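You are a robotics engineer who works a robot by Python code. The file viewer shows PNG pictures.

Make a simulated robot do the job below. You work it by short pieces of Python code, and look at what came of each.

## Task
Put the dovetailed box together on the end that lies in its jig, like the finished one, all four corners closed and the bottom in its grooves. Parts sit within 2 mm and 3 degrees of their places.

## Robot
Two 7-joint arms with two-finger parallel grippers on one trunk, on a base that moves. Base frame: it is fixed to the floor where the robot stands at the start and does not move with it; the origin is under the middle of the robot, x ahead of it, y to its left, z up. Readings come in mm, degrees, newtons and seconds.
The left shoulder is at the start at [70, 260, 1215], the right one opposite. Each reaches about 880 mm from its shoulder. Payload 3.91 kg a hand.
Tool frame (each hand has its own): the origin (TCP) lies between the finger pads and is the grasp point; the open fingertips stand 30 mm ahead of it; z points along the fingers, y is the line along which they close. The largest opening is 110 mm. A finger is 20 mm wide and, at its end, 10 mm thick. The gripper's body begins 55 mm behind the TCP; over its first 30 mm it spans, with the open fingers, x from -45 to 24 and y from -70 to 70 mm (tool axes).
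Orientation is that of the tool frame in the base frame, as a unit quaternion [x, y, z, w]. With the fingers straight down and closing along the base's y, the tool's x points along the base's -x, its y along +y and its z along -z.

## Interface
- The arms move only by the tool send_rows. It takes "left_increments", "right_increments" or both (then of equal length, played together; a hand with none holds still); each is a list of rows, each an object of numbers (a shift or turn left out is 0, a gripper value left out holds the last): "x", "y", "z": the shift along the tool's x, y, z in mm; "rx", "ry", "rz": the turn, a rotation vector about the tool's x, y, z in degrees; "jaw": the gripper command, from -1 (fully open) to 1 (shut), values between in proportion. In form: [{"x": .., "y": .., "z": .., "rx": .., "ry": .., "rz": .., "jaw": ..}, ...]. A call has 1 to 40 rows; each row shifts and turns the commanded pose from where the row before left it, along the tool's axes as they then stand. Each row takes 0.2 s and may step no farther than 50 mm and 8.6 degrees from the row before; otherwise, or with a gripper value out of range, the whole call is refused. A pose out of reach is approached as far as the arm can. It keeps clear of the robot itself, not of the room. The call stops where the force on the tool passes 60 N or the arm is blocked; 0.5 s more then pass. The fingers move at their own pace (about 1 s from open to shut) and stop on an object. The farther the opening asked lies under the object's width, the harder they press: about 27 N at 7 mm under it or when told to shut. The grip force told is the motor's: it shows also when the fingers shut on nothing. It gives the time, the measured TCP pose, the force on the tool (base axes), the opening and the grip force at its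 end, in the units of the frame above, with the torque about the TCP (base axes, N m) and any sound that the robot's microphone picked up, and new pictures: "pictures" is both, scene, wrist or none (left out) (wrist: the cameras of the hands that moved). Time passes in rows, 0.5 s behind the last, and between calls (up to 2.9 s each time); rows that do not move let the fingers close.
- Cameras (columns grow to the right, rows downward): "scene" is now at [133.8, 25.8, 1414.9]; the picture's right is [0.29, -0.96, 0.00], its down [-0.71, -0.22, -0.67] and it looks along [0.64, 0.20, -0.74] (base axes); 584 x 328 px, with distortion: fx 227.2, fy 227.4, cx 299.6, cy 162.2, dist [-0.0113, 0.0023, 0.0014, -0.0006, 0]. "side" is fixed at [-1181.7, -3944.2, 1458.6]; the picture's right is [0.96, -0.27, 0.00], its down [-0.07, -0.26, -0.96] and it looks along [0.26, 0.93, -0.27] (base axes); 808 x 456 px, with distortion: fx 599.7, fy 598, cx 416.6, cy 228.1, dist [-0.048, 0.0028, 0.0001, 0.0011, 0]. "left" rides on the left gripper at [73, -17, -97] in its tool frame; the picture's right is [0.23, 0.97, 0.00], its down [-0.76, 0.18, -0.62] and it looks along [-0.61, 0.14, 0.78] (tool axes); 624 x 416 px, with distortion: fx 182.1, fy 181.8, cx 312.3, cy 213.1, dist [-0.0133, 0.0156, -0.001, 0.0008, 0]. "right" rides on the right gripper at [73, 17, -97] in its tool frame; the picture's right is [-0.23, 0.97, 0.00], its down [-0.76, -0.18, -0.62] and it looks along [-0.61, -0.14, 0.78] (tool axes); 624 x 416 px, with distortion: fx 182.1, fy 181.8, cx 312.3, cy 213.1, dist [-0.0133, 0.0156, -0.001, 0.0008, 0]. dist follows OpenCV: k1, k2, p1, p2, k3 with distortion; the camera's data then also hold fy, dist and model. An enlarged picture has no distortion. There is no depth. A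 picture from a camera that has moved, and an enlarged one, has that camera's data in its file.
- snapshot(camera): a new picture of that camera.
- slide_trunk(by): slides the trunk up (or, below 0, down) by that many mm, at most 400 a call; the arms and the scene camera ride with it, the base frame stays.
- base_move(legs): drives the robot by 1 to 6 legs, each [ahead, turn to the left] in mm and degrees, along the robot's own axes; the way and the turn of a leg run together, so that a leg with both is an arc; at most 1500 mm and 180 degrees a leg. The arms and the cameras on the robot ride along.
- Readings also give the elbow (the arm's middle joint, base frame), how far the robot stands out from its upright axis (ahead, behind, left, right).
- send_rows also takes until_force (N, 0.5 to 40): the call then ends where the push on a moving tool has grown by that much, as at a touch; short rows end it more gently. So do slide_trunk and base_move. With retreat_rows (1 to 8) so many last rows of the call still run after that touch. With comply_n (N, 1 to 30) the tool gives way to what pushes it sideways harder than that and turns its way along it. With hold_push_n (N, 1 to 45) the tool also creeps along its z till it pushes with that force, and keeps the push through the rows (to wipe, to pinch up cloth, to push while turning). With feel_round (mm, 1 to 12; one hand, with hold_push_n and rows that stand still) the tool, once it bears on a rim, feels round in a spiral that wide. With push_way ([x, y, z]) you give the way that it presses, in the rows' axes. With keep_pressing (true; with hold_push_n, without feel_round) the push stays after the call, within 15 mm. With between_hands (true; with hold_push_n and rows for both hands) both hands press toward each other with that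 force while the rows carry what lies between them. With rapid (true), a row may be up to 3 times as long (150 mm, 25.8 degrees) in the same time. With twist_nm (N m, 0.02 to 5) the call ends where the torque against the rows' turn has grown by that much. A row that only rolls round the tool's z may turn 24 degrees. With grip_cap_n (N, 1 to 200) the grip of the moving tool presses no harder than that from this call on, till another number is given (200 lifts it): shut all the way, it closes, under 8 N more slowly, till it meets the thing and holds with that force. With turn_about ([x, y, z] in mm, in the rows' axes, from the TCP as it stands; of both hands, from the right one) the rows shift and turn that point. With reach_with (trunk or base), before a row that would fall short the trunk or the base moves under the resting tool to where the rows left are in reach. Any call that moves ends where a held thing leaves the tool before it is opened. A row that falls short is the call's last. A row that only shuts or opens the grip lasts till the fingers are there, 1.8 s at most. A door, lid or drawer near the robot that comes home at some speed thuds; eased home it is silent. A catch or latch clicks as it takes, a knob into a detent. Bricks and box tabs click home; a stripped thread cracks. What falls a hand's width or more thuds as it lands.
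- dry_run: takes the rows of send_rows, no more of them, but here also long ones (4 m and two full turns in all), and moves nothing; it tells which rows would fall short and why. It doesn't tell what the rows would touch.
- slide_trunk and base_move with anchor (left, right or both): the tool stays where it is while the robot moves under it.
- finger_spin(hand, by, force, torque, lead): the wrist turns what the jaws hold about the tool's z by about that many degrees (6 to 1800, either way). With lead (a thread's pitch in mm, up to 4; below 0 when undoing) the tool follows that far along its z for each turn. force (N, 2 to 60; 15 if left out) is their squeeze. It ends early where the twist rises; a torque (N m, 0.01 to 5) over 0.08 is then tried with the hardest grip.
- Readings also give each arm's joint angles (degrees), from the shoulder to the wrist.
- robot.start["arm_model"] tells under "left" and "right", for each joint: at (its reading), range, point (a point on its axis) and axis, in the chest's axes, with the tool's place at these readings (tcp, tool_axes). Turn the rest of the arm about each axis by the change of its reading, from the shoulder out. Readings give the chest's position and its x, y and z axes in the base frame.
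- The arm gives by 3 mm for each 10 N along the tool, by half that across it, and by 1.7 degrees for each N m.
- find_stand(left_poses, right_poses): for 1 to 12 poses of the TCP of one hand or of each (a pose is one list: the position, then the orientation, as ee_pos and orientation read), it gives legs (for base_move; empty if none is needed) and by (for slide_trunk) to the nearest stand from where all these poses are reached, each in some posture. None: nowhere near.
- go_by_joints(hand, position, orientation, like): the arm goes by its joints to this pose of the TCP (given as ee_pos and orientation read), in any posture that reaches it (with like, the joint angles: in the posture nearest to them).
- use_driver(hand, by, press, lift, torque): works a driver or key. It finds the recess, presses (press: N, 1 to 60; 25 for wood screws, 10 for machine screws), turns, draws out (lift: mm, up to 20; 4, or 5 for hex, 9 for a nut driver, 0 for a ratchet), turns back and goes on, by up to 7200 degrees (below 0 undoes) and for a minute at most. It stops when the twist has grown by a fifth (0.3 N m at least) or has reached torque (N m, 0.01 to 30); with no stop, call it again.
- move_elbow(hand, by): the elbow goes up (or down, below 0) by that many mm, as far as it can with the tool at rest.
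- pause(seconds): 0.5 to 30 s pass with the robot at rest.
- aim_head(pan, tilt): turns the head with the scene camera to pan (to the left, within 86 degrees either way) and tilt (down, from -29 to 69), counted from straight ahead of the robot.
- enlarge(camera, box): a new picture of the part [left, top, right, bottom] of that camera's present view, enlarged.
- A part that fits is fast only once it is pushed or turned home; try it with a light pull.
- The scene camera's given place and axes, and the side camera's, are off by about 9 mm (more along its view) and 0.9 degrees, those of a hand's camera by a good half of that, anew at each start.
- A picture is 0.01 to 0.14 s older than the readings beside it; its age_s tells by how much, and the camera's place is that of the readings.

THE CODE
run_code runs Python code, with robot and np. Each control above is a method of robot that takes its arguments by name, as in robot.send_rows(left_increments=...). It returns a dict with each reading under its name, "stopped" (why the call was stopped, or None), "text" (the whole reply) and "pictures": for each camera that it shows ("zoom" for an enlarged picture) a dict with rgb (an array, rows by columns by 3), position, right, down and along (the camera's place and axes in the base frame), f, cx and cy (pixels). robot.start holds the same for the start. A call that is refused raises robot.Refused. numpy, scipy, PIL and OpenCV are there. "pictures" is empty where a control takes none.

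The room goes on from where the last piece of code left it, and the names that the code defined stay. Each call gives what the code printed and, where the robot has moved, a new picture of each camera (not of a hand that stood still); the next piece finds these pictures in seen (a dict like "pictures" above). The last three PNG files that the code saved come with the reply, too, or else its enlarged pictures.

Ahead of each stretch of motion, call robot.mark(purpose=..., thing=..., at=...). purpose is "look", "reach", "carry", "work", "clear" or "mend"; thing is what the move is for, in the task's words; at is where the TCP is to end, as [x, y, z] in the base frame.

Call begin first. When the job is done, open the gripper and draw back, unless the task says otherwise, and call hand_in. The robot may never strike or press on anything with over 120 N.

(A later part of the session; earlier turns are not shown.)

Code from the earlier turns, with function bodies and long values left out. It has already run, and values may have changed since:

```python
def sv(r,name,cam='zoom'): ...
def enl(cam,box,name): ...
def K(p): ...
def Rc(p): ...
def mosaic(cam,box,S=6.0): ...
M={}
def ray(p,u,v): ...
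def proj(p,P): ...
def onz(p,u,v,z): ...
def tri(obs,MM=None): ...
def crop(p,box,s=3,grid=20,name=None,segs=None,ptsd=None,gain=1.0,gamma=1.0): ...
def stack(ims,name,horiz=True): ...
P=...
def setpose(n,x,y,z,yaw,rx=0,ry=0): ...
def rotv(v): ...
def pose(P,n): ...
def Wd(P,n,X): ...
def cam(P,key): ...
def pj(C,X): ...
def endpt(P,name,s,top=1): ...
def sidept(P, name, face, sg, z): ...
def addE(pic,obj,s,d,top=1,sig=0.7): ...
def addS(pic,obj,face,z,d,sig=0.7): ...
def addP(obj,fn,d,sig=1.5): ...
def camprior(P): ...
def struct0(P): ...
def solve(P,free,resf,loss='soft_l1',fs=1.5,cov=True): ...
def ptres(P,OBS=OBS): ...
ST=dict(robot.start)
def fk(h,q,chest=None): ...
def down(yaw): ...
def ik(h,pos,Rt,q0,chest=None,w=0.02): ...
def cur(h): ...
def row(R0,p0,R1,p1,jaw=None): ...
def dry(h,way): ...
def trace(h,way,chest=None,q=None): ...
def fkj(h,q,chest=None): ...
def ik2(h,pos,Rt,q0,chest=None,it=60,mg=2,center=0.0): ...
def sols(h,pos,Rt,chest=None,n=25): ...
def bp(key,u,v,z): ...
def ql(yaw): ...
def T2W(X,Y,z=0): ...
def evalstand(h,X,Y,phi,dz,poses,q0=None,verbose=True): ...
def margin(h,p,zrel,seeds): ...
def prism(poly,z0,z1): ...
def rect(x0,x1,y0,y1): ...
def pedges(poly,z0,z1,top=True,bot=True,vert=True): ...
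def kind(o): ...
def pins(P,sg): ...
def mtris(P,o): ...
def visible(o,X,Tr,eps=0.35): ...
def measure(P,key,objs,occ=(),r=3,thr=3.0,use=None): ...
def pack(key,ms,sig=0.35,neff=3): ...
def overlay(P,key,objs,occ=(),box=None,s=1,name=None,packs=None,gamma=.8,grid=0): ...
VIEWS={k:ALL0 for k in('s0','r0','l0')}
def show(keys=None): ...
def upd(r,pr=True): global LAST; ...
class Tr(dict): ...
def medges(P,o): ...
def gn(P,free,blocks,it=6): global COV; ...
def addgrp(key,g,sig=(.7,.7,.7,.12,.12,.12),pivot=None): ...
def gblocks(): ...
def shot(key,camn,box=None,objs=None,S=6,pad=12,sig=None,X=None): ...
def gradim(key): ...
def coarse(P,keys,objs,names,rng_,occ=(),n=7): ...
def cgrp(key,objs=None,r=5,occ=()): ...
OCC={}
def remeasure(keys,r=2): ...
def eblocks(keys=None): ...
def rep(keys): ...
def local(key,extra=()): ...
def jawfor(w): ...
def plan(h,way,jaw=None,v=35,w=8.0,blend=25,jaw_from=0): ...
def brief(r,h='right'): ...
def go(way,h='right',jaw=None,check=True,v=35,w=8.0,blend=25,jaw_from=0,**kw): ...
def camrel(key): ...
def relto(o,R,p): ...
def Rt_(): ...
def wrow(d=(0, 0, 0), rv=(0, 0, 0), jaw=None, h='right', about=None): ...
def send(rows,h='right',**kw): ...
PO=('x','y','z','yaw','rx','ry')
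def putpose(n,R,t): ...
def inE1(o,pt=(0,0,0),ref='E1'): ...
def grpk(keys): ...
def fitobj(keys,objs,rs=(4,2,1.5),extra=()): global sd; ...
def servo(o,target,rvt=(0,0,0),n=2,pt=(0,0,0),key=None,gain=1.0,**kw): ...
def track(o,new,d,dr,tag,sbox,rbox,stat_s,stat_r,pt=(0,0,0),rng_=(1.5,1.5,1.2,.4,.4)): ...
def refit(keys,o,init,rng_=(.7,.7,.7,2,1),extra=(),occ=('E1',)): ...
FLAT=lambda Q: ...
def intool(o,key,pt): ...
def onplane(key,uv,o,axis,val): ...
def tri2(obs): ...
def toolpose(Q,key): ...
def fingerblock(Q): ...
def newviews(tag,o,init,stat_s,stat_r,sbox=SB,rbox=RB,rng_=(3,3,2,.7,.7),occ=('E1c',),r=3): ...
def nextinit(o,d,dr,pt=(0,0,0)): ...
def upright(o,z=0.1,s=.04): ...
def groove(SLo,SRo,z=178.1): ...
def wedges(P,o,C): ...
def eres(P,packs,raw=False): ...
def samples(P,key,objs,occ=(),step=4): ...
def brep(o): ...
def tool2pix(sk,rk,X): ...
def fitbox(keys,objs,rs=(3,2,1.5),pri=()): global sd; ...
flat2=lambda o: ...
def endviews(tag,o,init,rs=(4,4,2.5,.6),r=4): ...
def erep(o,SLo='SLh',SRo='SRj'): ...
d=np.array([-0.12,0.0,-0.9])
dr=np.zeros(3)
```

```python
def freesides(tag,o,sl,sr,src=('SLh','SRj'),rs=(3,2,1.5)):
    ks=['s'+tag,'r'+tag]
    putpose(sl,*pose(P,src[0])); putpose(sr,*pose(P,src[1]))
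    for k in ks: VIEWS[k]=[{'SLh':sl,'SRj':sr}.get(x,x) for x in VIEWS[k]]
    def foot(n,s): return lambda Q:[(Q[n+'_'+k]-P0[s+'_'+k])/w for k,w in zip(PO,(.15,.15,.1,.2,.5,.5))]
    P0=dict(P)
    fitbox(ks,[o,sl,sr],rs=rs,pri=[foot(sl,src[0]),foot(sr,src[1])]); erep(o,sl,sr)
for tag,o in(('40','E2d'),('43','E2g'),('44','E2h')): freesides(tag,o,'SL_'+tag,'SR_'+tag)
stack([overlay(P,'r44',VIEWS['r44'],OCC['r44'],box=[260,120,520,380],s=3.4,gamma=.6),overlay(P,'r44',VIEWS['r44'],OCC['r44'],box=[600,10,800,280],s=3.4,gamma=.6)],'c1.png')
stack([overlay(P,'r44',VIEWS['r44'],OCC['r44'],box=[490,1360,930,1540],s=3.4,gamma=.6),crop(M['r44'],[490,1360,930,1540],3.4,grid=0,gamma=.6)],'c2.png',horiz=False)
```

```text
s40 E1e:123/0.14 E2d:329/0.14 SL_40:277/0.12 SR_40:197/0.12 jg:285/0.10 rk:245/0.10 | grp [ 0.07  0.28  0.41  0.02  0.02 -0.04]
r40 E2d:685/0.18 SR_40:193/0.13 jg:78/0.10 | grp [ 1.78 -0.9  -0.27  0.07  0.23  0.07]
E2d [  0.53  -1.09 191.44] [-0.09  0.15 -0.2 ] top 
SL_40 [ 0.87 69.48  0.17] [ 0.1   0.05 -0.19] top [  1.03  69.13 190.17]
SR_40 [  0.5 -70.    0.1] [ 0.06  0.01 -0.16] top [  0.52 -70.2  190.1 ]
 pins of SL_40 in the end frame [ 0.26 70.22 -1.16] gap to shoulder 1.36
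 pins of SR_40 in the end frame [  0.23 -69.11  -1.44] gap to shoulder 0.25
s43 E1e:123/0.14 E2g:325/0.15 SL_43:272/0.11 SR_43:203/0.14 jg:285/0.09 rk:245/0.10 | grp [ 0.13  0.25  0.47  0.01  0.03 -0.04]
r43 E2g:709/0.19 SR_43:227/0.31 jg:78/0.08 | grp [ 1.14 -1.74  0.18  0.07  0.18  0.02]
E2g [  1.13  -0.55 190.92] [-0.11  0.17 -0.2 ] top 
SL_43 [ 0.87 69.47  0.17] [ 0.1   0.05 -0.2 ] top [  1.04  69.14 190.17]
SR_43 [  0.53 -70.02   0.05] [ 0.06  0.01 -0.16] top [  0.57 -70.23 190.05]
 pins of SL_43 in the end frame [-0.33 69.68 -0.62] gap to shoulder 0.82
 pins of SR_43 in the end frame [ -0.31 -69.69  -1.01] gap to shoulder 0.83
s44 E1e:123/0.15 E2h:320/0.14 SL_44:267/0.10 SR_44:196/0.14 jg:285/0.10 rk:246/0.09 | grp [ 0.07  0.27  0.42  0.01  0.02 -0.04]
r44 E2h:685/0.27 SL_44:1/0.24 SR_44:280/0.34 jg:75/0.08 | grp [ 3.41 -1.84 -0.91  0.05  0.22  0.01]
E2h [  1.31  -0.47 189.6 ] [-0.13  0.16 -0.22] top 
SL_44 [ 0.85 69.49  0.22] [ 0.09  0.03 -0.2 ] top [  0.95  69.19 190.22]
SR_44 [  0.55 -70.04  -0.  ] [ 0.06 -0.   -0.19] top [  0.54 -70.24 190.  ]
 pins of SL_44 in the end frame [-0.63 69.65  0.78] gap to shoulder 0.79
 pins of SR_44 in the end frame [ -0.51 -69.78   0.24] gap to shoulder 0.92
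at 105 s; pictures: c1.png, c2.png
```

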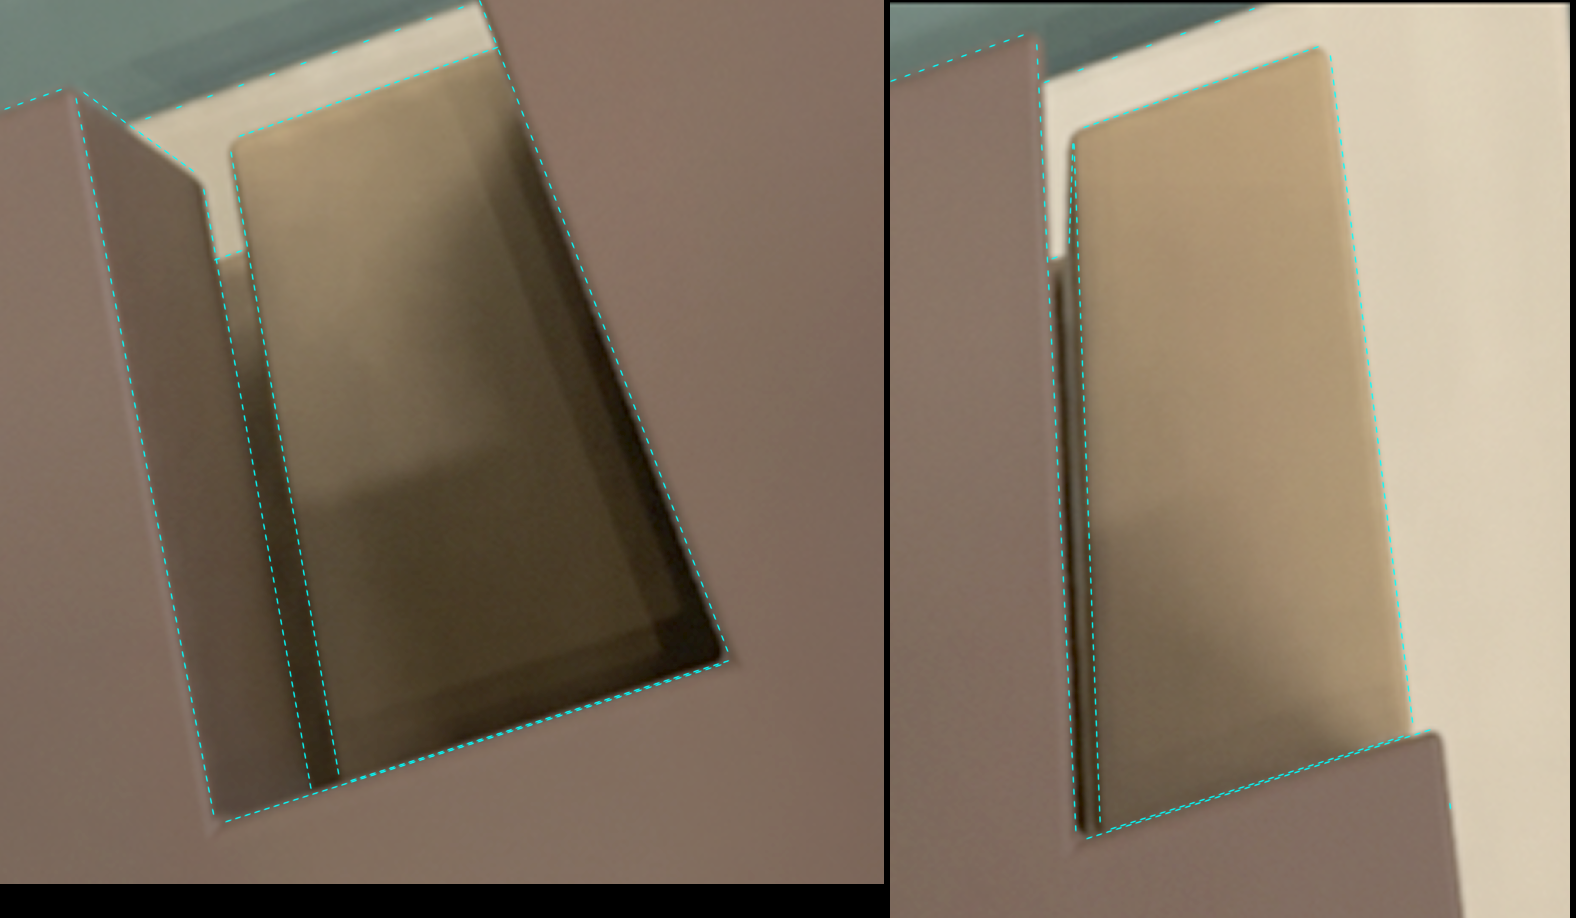

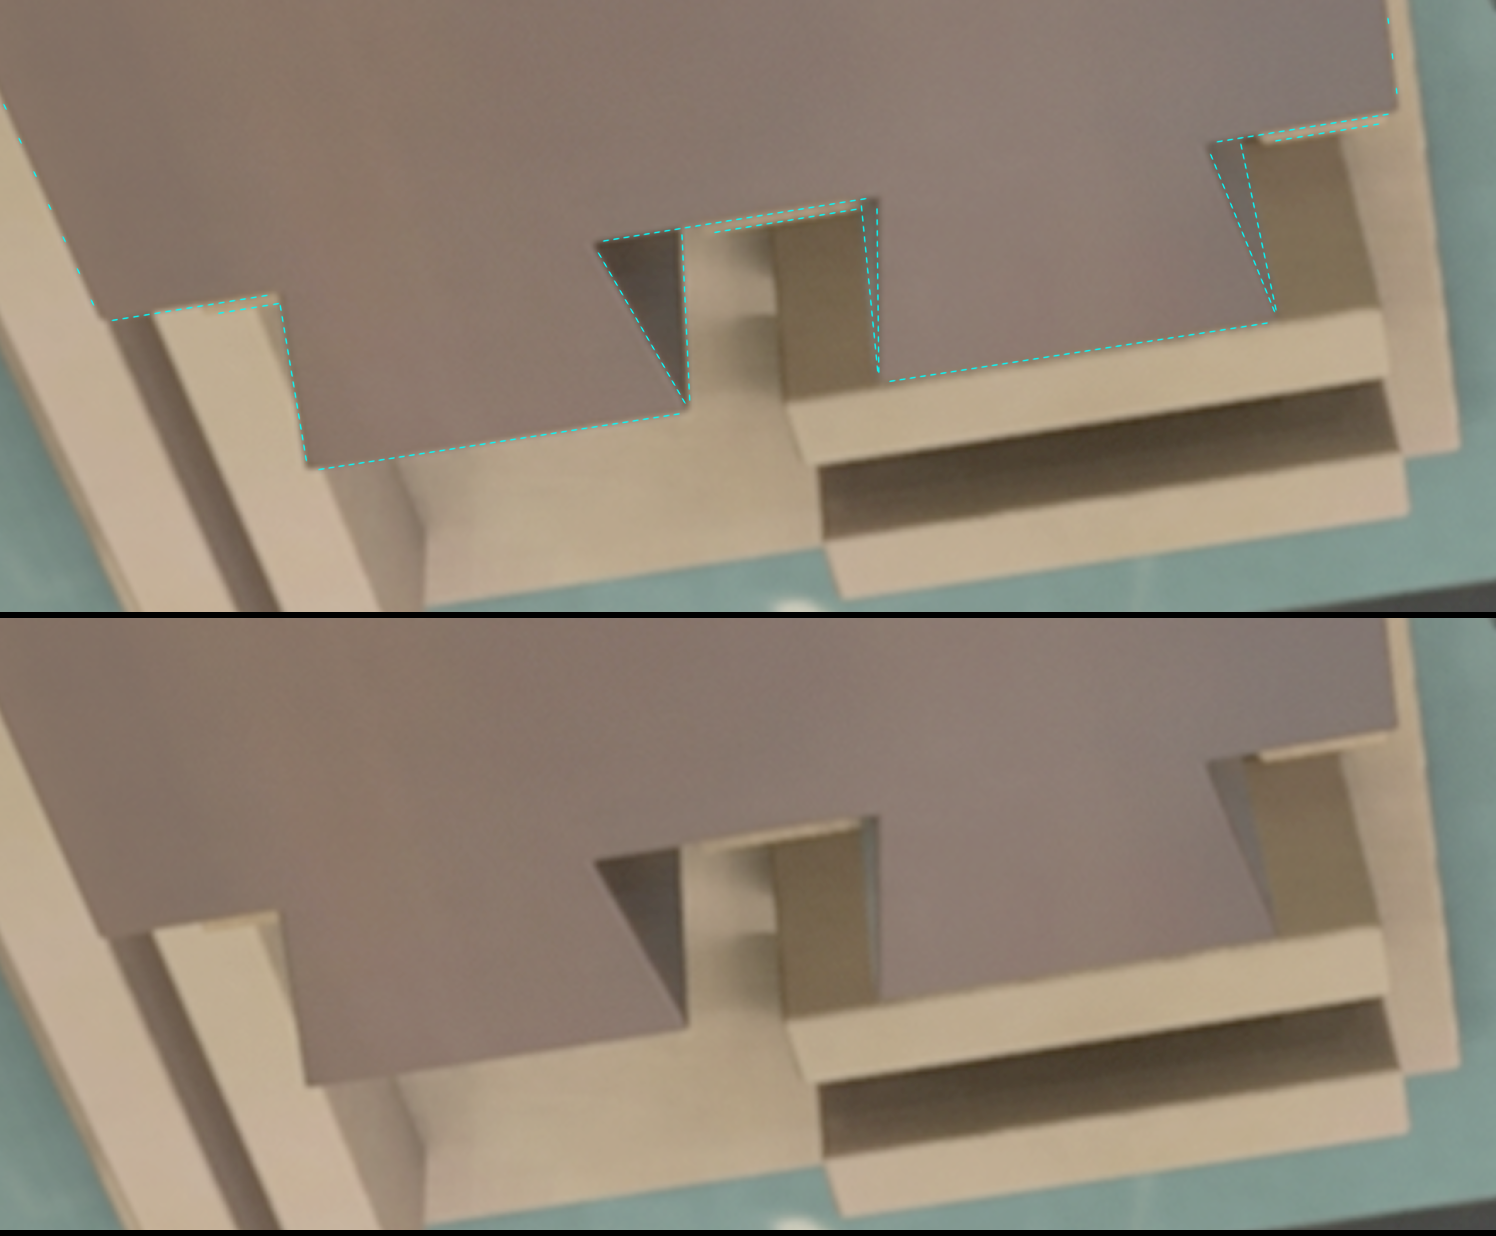

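```python
rows=[wrow((-0.6,0,-0.4))]+[wrow((0,0,-1.3)) for _ in range(4)]
r=send(rows,until_force=3.0)
r=upd(robot.pause(seconds=1.0),False); print(ST['right_mean force'],ST['right_torque'])
dz=ST['right_ee_pos'][2]-1032.5
endviews('45','E2i',nextinit('E2h',(-.6,0,dz),(0,0,0)),rs=(1.0,1.0,1.5,.3),r=3)
freesides('45','E2i','SL_45','SR_45')
overlay(P,'s45',VIEWS['s45'],box=[800,220,1644,800],s=1.7,name='c1.png'); overlay(P,'r45',VIEWS['r45'],OCC['r45'],box=[30,0,830,500],s=1.1,name='c2.png');
```

```text
t 106.8 stopped: None | pos [ 578.5   -2.  1026.3] yaw 112.17 z-axis [0.0, -0.0, -1.0] F [0.0, 0.5, -0.4] Tq [0.0, 0.01, -0.01] w 57.5 grip 27.2 q [121.4, 39.0, -120.2, 123.2, -69.1, 15.0, 88.1] chest [50.4, 13.0, 1213.8]
   > right joints allow a turn about the tool's z of: [80.0, -260.0]
[0.17, 0.14, -0.4] [0.02, 0.01, 0.01]
s45 [310, 160, 584, 328] (1008, 1644, 3)
r45 [205, 0, 375, 275] (1650, 1020, 3)
coarse ['s45'] {'s45G_dx': -0.13, 's45G_dy': 0.24, 's45G_dz': 0.54}
coarse ['s45'] {'E2i_x': -1.45, 'E2i_y': 0.55, 'E2i_z': 1.66, 'E2i_yaw': 0.02}
coarse ['r45'] {'r45G_dx': 1.64, 'r45G_dy': -0.48, 'r45G_dz': 0.34}
s45 E1e:122/0.18 E2i:303/0.20 SLh:287/0.12 SRj:208/0.26 jg:284/0.12 rk:246/0.11 | grp [ 0.77  1.85  1.87 -0.16  0.14 -0.09]
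r45 E2i:625/0.18 SLh:48/0.15 SRj:126/0.29 jg:57/0.12 | grp [ 1.88 -0.43  0.52 -0.1   0.31  0.06]
E2i rel E1 [  0.43  -0.1  183.99] [-0.3   0.29 -0.2 ] sd [0.01 0.01 0.02 0.01 0.02 0.04]
 pins of SLh in the end frame [ 0.24 69.28  6.5 ] gap to shoulder 0.42
 pins of SRj in the end frame [  0.36 -70.09   5.68] gap to shoulder 1.23
s45 E1e:124/0.16 E2i:299/0.16 SL_45:285/0.09 SR_45:203/0.19 jg:284/0.14 rk:246/0.10 | grp [ 0.04  0.71  0.41 -0.02  0.01 -0.06]
r45 E2i:634/0.18 SL_45:48/0.20 SR_45:141/0.34 jg:66/0.12 | grp [ 1.23 -0.82  0.56  0.11  0.2   0.08]
E2i [ -0.23  -0.14 184.  ] [-0.16  0.13 -0.18] top 
SL_45 [ 0.8  69.55  0.41] [ 0.16 -0.17 -0.17] top [  0.24  69.03 190.41]
SR_45 [  0.55 -70.19  -0.18] [ 0.   -0.18 -0.45] top [ -0.06 -70.2  189.82]
 pins of SL_45 in the end frame [ 0.24 69.15  6.61] gap to shoulder 0.29
 pins of SR_45 in the end frame [  0.37 -70.08   5.62] gap to shoulder 1.22
at 108 s; pictures: scene, right, side, c1.png, c2.png
```

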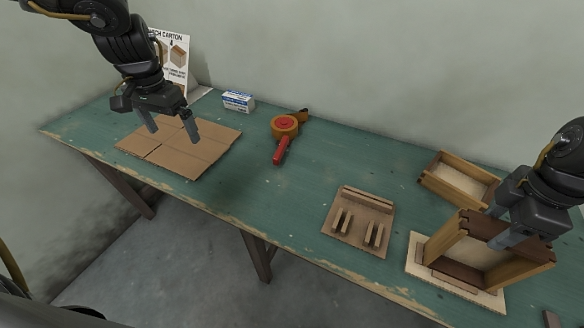

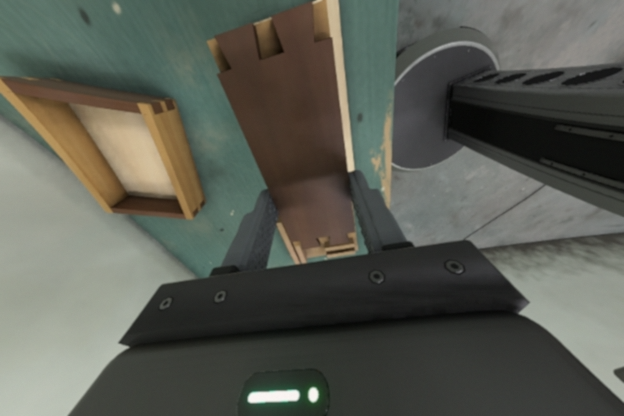

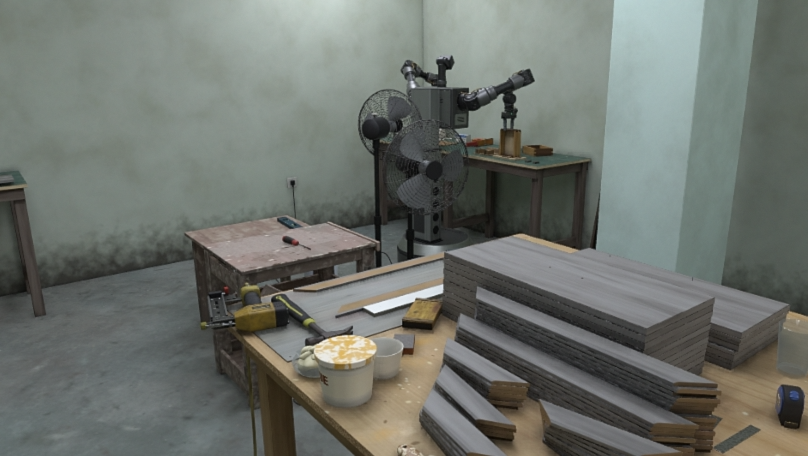

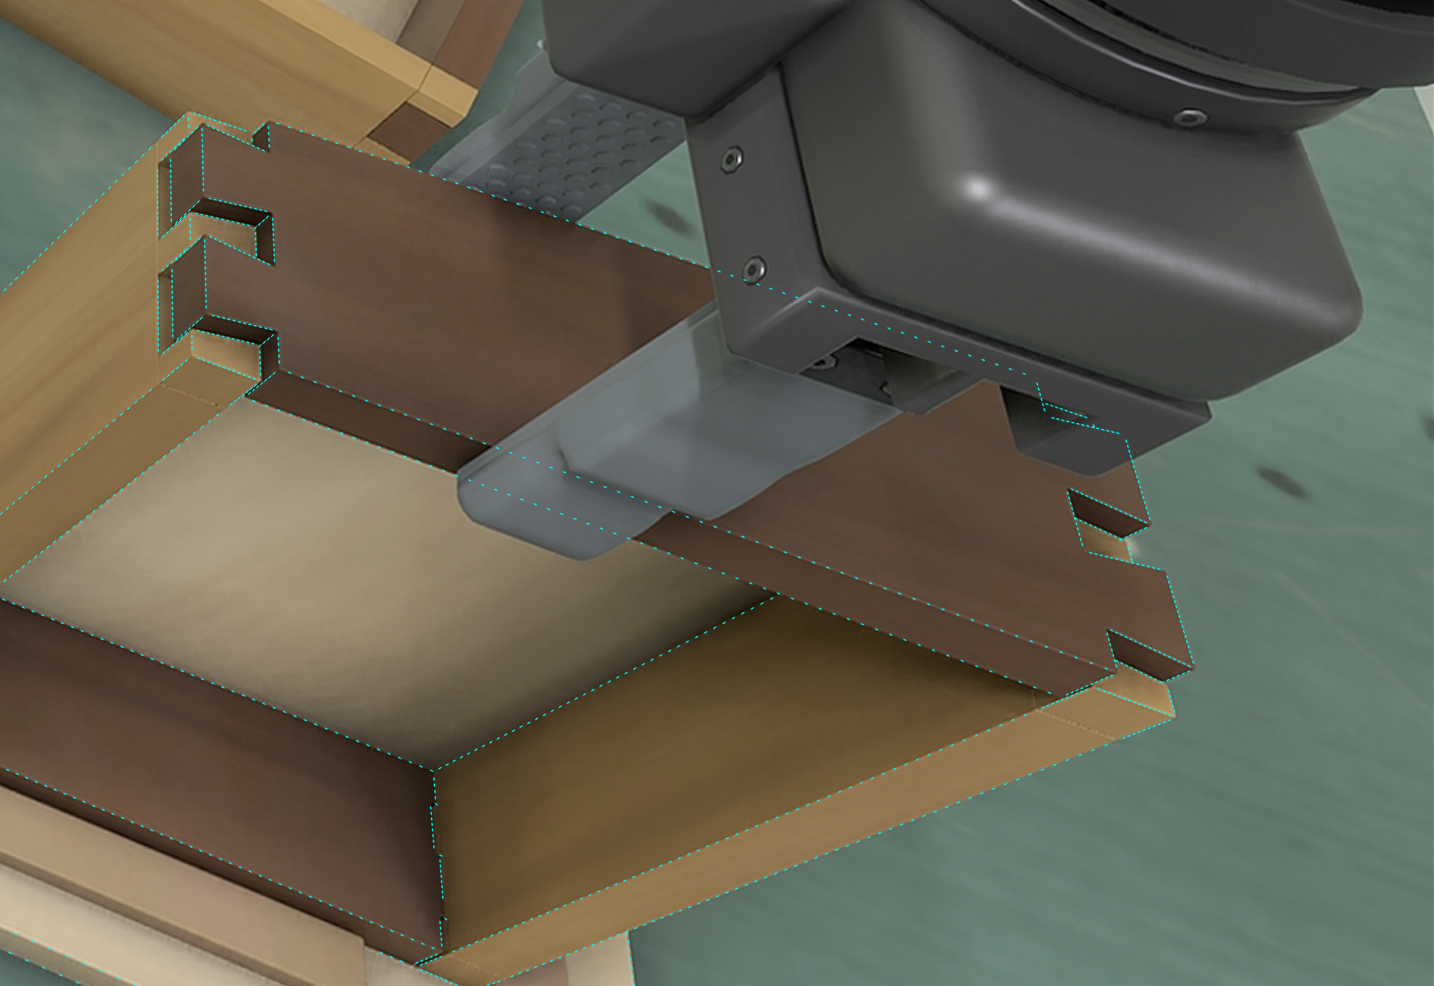

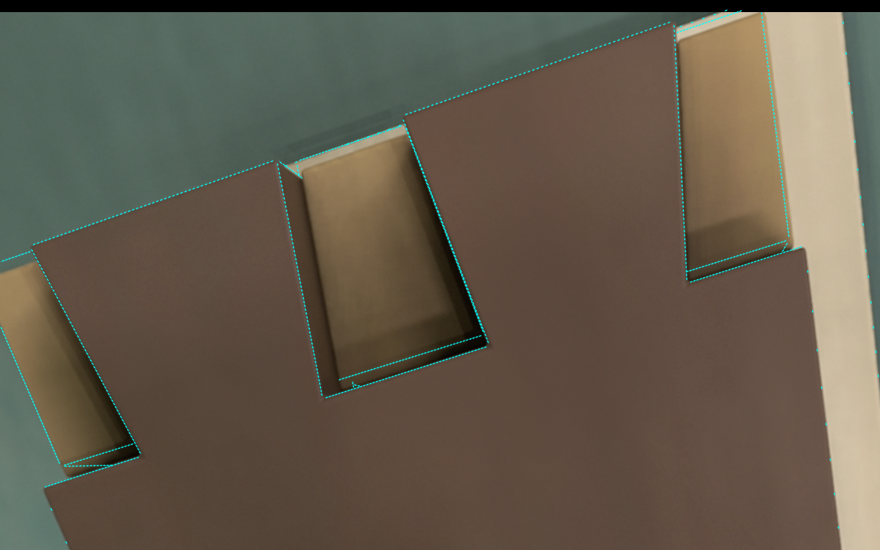

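```python
z0=ST['right_ee_pos'][2]
rows=[wrow((0.55,-0.3,-0.5)),{}]+[wrow((0,0,-1.2)) for _ in range(7)]
r=send(rows,until_force=4.0)
r=upd(robot.pause(seconds=1.0),False); print(ST['right_mean force'],ST['right_torque'])
dz=ST['right_ee_pos'][2]-z0
endviews('46','E2j',nextinit('E2i',(.6,-.3,dz),(0,0,0)),rs=(1.0,1.0,1.5,.3),r=3)
freesides('46','E2j','SL_46','SR_46')
crop(M['s46'],[800,220,1644,800],1.7,grid=0,name='c1.png',gamma=.8); crop(M['r46'],[0,0,1020,1650],.7,grid=0,name='c2.png',gamma=.8);
```

```text
t 110.2 stopped: stopped in row 9 (right hand): the force on the tool changed by as much as was asked; the commanded pose now lies on the row's line, as far along as the tool got | pos [ 578.5   -1.7 1020.8] yaw 112.17 z-axis [-0.0005, 0.0028, -1.0] F [-0.6, 0.0, -0.1] Tq [0.06, 0.01, -0.03] w 57.5 grip 27.0 q [120.6, 39.1, -120.3, 122.9, -68.9, 14.2, 87.9] chest [50.2, 13.0, 1213.8]
   > right joints allow a turn about the tool's z of: [80.0, -260.0]
   > stopped in row 9 (right hand): the force on the tool changed by as much as was asked; the commanded pose now lies on the row's line, as far along as the tool got
[0.35, 0.24, 0.61] [0.08, 0.01, 0.02]
s46 [310, 160, 584, 328] (1008, 1644, 3)
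r46 [205, 0, 375, 275] (1650, 1020, 3)
coarse ['s46'] {'s46G_dx': -0.0, 's46G_dy': 0.25, 's46G_dz': 0.4}
coarse ['s46'] {'E2j_x': -0.12, 'E2j_y': 0.27, 'E2j_z': 0.01, 'E2j_yaw': -0.2}
coarse ['r46'] {'r46G_dx': 1.43, 'r46G_dy': -0.53, 'r46G_dz': 0.37}
s46 E1e:124/0.10 E2j:179/0.28 SLh:255/0.12 SRj:199/0.13 jg:284/0.12 rk:247/0.17 | grp [ 0.93  1.29  1.34 -0.09  0.13 -0.07]
r46 E2j:430/0.19 SLh:49/0.13 SRj:284/0.20 jg:61/0.09 | grp [ 1.41 -0.6   0.49 -0.09  0.23  0.1 ]
E2j rel E1 [  0.69  -0.61 178.28] [-0.01  0.17 -0.21] sd [0.01 0.01 0.02 0.01 0.02 0.05]
 pins of SLh in the end frame [-0.04 69.81 11.85] gap to shoulder 0.95
 pins of SRj in the end frame [  0.11 -69.56  11.75] gap to shoulder 0.70
s46 E1e:124/0.15 E2j:173/0.27 SL_46:255/0.10 SR_46:192/0.09 jg:284/0.09 rk:246/0.10 | grp [ 0.21  0.25  0.41  0.01  0.02 -0.04]
r46 E2j:432/0.19 SL_46:49/0.14 SR_46:295/0.16 jg:66/0.09 | grp [ 0.99 -0.92  0.53 -0.03  0.11  0.1 ]
E2j [  0.24  -0.74 178.32] [ 0.01  0.04 -0.22] top 
SL_46 [ 0.74 69.5   0.24] [ 0.16 -0.1  -0.17] top [  0.41  68.98 190.24]
SR_46 [  0.44 -70.03   0.08] [ 0.08 -0.1  -0.31] top [  0.1  -70.3  190.08]
 pins of SL_46 in the end frame [-0.11 69.72 11.9 ] gap to shoulder 0.86
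 pins of SR_46 in the end frame [  0.11 -69.56  11.78] gap to shoulder 0.70
at 111 s; pictures: scene, right, side, c1.png, c2.png
```

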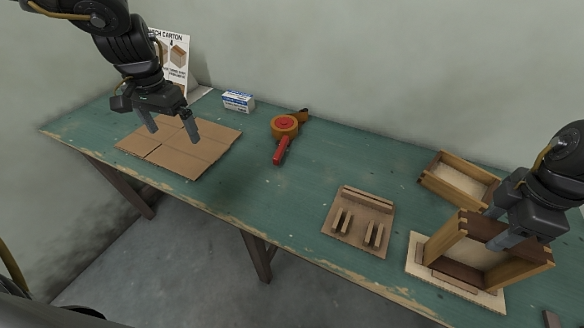

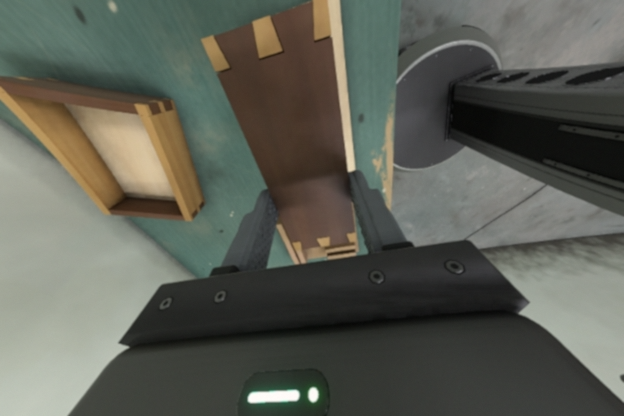

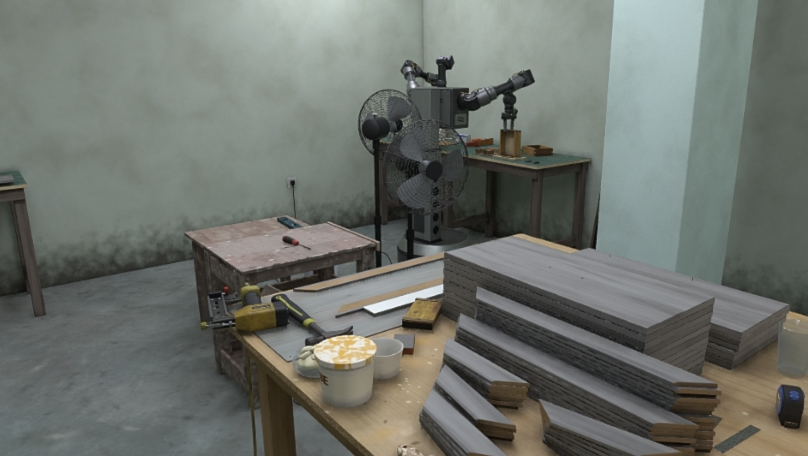

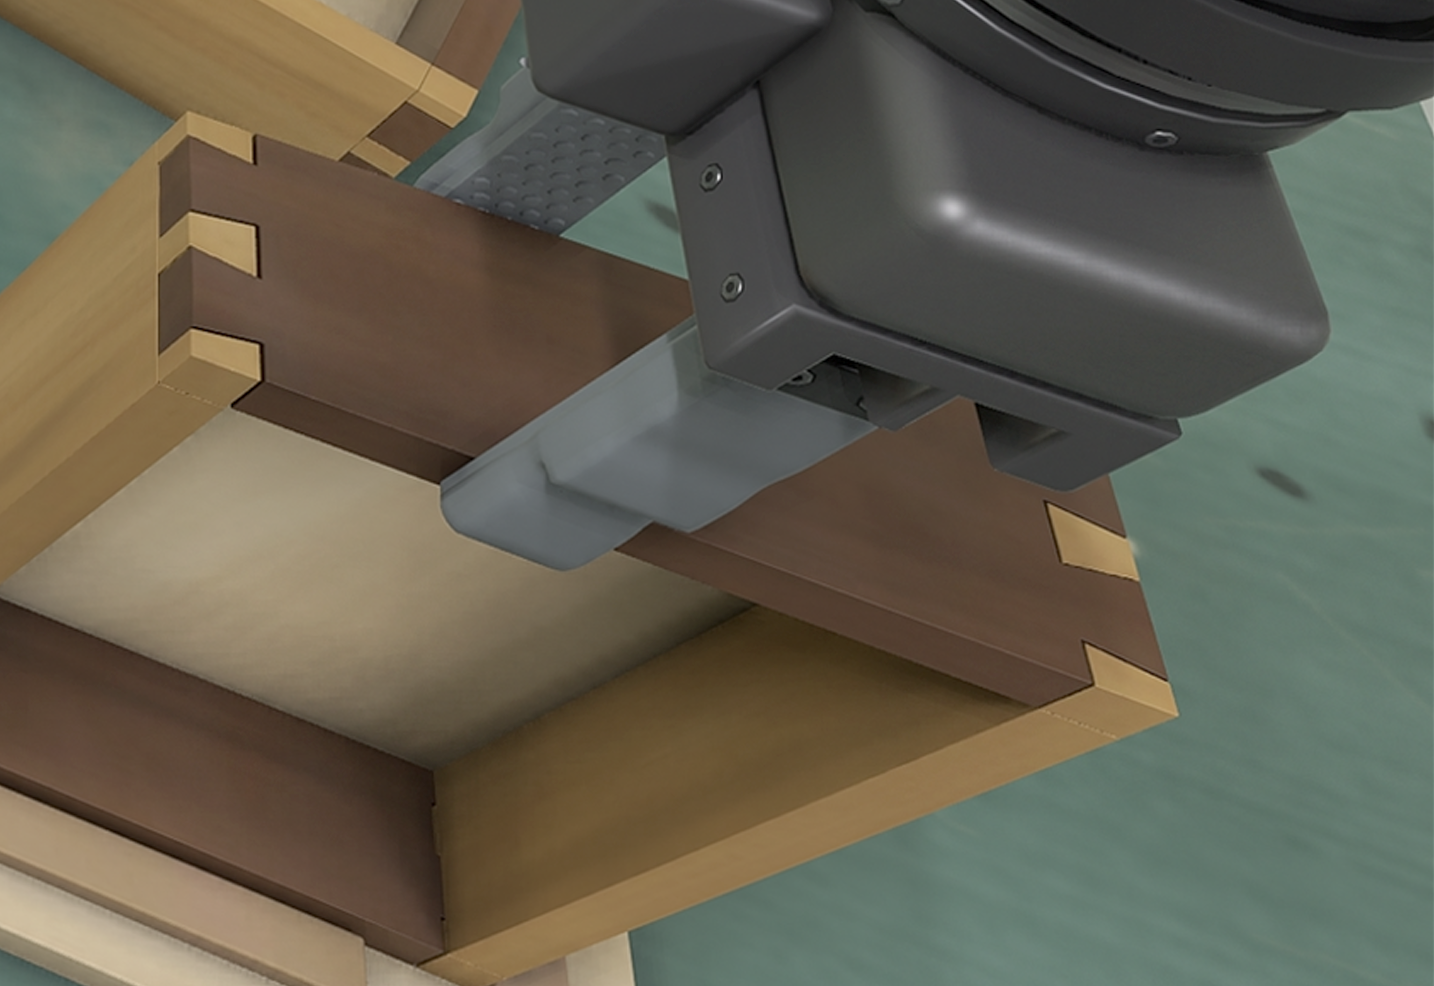

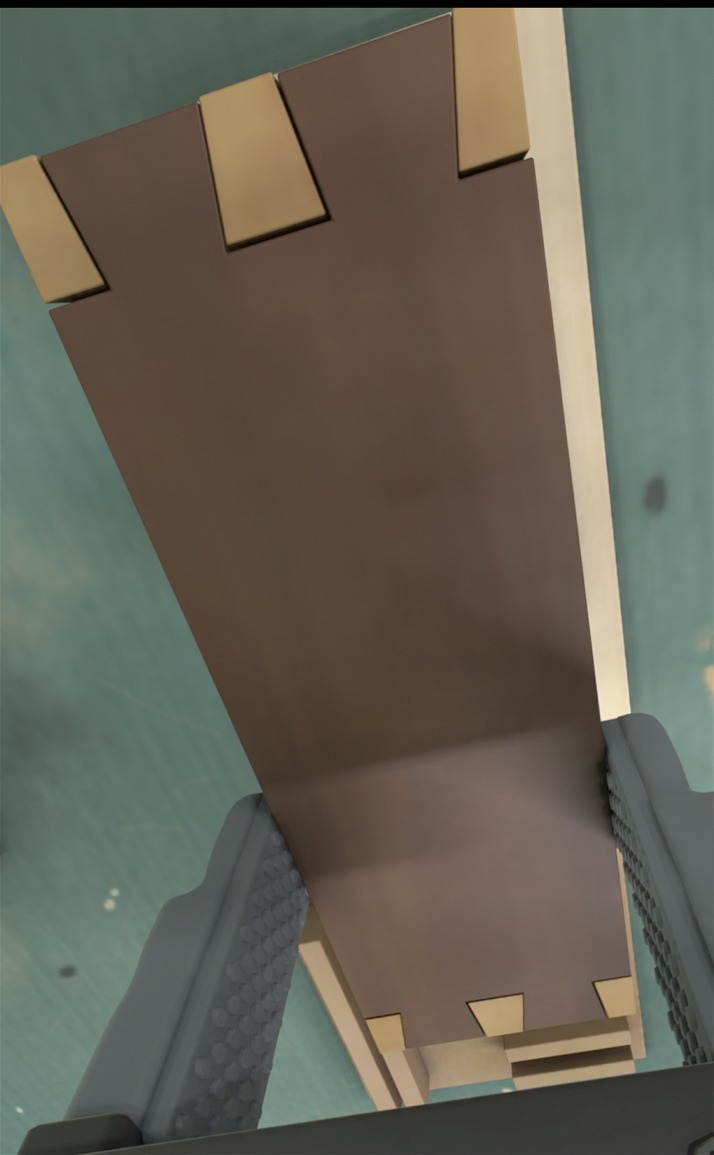

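```python
import inspect
print(cur('right'))
```

```text
(array([[ 0.38, -0.93, -0.  ],
       [-0.93, -0.38,  0.  ],
       [-0.  , -0.  , -1.  ]]), array([ 578. ,   -2.1, 1020.8]))
at 111 s; pictures: none, as the robot has not moved
```

```python
R,p=cur('right')
robot.mark(purpose='work',thing='last end of the box, pressed home',at=[float(p[0]),float(p[1]),float(p[2]-0.5)])
r=send([dict(z=1.0)]*4,until_force=10)
print(r['text'])
```

```text
t 112.2 stopped: None | pos [ 577.8   -2.4 1021.5] yaw 112.17 z-axis [0.0006, 0.0044, -1.0] F [0.8, -0.4, 7.7] Tq [0.12, 0.02, -0.04] w 57.5 grip 26.7 q [120.4, 39.1, -120.2, 122.9, -68.8, 14.0, 87.9] chest [49.6, 12.6, 1215.5]
   > right joints allow a turn about the tool's z of: [80.0, -260.0]
time_s: 112.2
left_ee_pos: [232.4, 617.6, 1069.8]
left_orientation: [-0.256, 0.967, 0.001, 0.0]
left_force: [-0.4, -0.3, -0.1]
left_torque: [0.0, 0.0, 0.0]
left_width: 109.9
left_finger_force: 0.0
left_joint angles: [-34.6, 134.1, 25.1, 112.0, -59.5, 25.6, 141.9]
left_elbow: [8.0, 590.9, 1421.8]
right_ee_pos: [577.8, -2.4, 1021.5]
right_orientation: [0.83, -0.558, -0.001, -0.002]
right_force: [0.8, -0.4, 7.7]
right_torque: [0.12, 0.02, -0.04]
right_width: 57.5
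right_finger_force: 26.7
right_joint angles: [120.4, 39.1, -120.2, 122.9, -68.8, 14.0, 87.9]
right_elbow: [587.5, -229.8, 1359.1]
right joints allow a turn about the tool's z of: [80.0, -260.0]
trunk travel left (down, up): [-725.0, 215.0]
robot x, y, heading: [47.8, 11.2, 29.6]
stands out: [513.0, 284.0, 607.0, 556.0]
chest position: [49.6, 12.6, 1215.5]
chest axes: [[0.8682, 0.4961, 0.0005], [-0.4961, 0.8682, -0.0004], [-0.0006, 0.0001, 1.0]]
head pan, tilt: [17.0, 47.9]
at 112 s; pictures: scene, side
```

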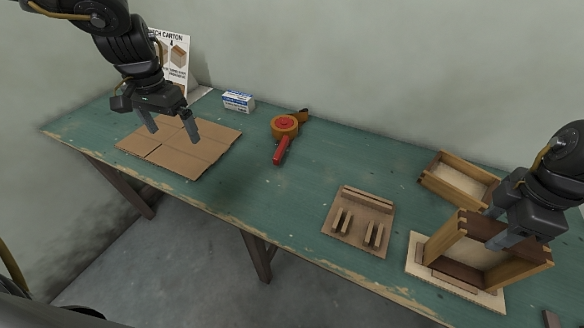

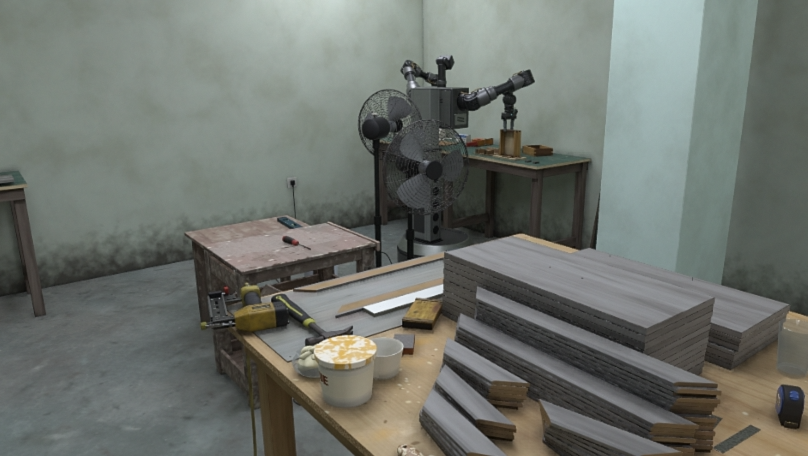

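```python
R,p=cur('right')
end=p+np.array([0,0,100.])+Rt_()@np.array([-15.,0,0])
robot.mark(purpose='clear',thing='finished dovetailed box',at=[float(x) for x in end])
dl=R.T@(Rt_()@np.array([-1.,0,0]))   # toward the robot, in tool axes
rows=[dict(z=-2.8),dict(jaw=jawfor(86))]
for dz,db in((8,0),(18,0),(26,3),(26,6),(16,5),(6,1)):
    rows.append(dict(x=float(dl[0]*db),y=float(dl[1]*db),z=float(-dz)))
d=robot.dry_run(right_increments=rows); print(d['text'][:300])
if 'fall short' not in d['text']:
    r=send(rows); print([l for l in r['text'].split('\n') if 'sound' in l.lower() or 'heard' in l.lower()])
```

```text
every row is in reach
t 114.5 stopped: None | pos [ 566.5   -8.8 1120. ] yaw 112.68 z-axis [0.0017, 0.0061, -1.0] F [-0.2, -0.3, -0.3] Tq [-0.03, 0.03, 0.01] w 86.3 grip 0.0 q [135.1, 38.8, -119.3, 123.6, -71.8, 28.7, 87.7] chest [50.6, 12.5, 1214.9]
   > right joints allow a turn about the tool's z of: [80.0, -260.0]
[]
at 115 s; pictures: scene, right, side
```

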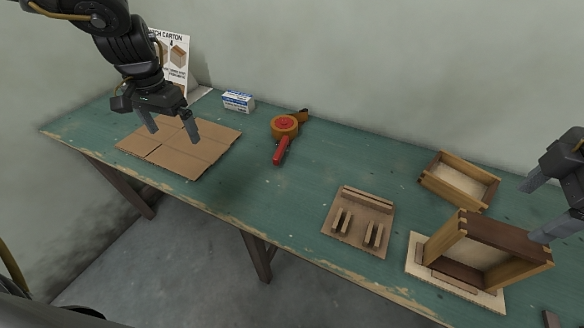

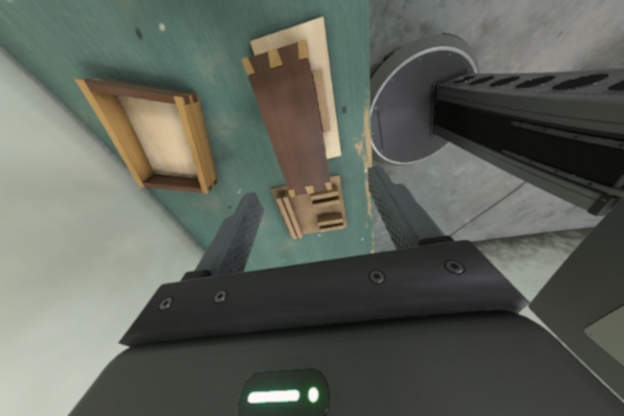

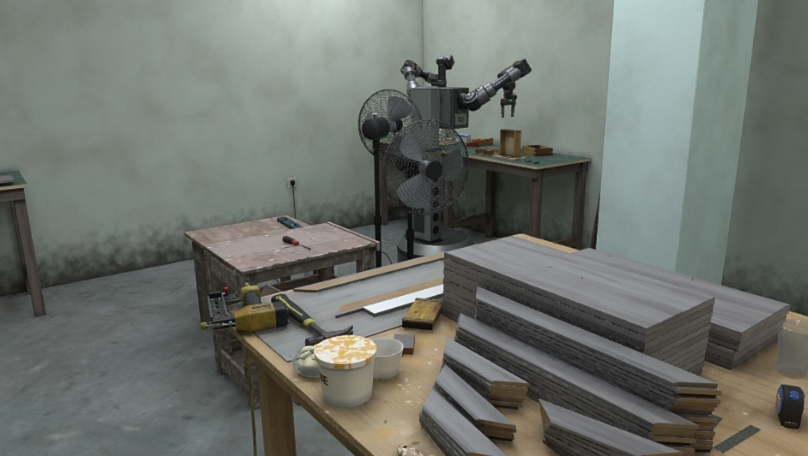

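```python
r=upd(robot.pause(seconds=1.5),False)
endviews('47','E2k',pose(P,'E2j'))
freesides('47','E2k','SL_47','SR_47')
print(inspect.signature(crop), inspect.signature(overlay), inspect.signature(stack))
crop(M['s47'],[395,195,565,322],6,grid=0,name='c1.png',gamma=0.75)
crop(M['r47'],[230,10,360,215],6,grid=0,name='c2.png',gamma=0.8)
```

```text
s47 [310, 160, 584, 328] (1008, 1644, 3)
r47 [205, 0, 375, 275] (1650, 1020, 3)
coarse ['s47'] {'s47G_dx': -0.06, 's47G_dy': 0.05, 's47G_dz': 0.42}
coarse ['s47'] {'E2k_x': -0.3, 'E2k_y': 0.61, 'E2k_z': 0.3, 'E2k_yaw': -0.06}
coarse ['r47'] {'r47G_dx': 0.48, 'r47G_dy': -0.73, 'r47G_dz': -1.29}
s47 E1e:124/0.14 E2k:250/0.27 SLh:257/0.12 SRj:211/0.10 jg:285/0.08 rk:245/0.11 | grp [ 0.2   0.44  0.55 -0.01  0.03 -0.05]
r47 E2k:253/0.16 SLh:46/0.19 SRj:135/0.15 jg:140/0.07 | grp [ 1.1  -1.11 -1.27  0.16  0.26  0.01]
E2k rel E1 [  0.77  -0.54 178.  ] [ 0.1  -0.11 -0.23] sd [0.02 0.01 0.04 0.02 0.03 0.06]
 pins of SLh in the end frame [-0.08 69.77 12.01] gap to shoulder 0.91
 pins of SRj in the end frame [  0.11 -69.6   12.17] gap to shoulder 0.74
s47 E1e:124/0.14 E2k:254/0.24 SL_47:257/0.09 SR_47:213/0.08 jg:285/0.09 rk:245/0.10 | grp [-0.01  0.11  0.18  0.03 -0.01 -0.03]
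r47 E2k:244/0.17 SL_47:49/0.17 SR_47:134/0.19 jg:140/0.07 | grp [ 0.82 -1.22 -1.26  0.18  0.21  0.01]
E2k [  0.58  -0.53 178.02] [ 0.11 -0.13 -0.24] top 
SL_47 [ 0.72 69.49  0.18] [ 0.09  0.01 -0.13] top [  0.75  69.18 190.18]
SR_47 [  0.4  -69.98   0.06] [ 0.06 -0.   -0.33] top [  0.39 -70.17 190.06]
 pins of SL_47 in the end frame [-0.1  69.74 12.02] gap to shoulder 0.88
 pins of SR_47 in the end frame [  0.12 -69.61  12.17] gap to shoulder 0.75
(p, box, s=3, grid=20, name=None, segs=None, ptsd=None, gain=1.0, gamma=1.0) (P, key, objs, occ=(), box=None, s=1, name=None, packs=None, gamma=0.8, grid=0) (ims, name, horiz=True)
at 116 s; pictures: scene, side, c1.png, c2.png
```

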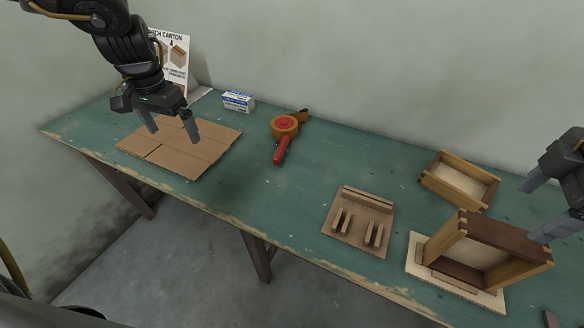

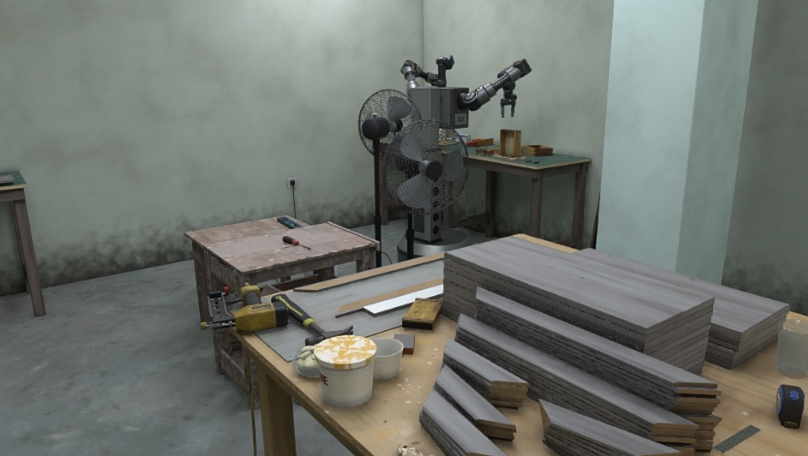

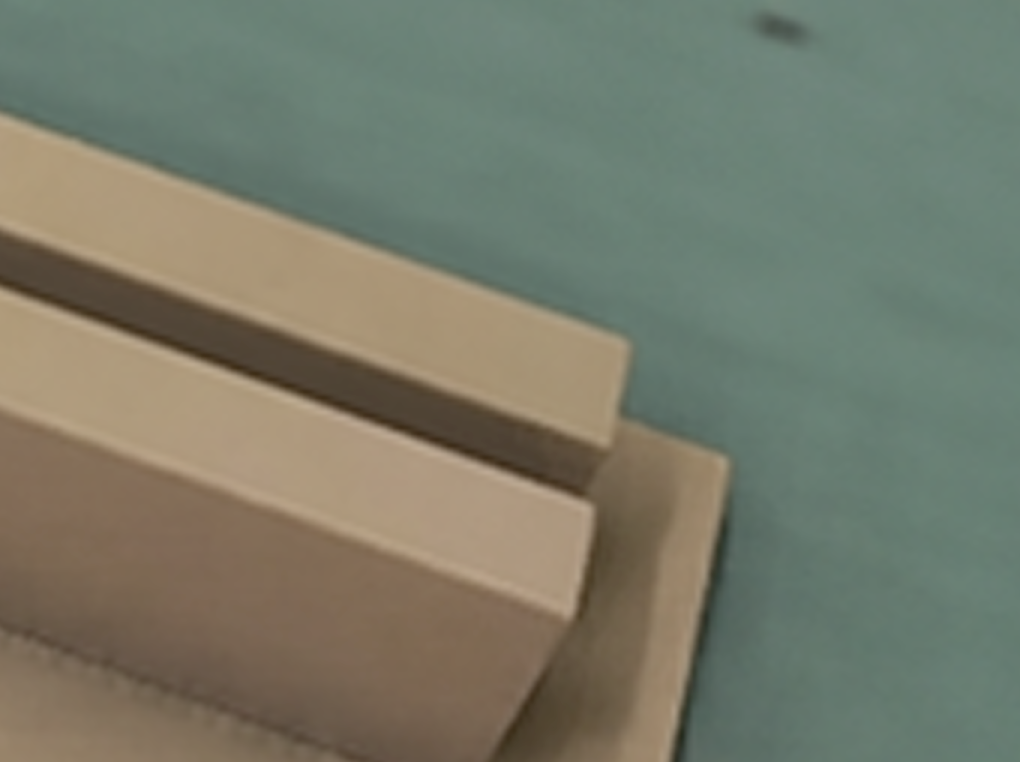

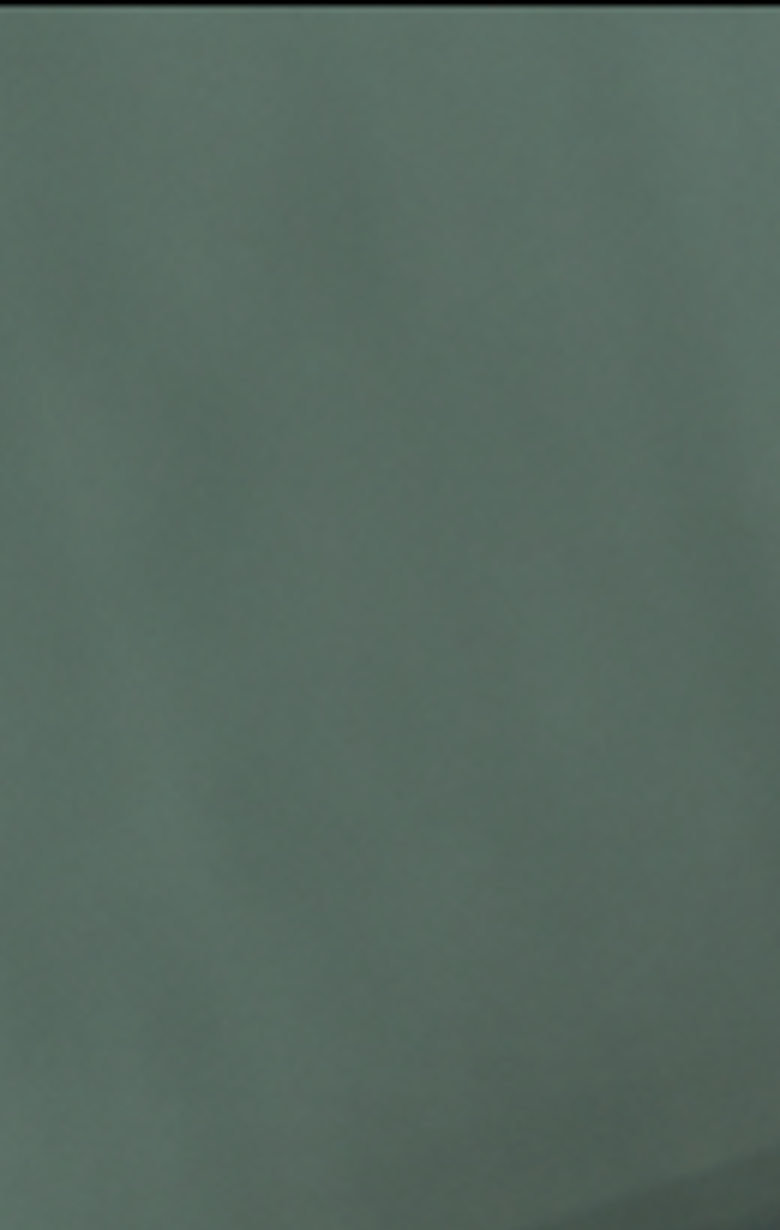

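```python
crop(M['s47'],[520,220,1540,980],1.4,grid=0,name='c1.png',gamma=0.7)
crop(M['r47'],[160,60,900,1280],1,grid=0,name='c2.png',gamma=0.8)
print(inE1('Bi'), inE1('E1e'))
```

```text
(array([17.14, -0.51,  7.1 ]), array([ 0.04,  0.04, -0.22])) (array([ 0.61, -0.05,  0.05]), array([ 0.  , -0.02, -0.12]))
at 116 s; pictures: c1.png, c2.png
```

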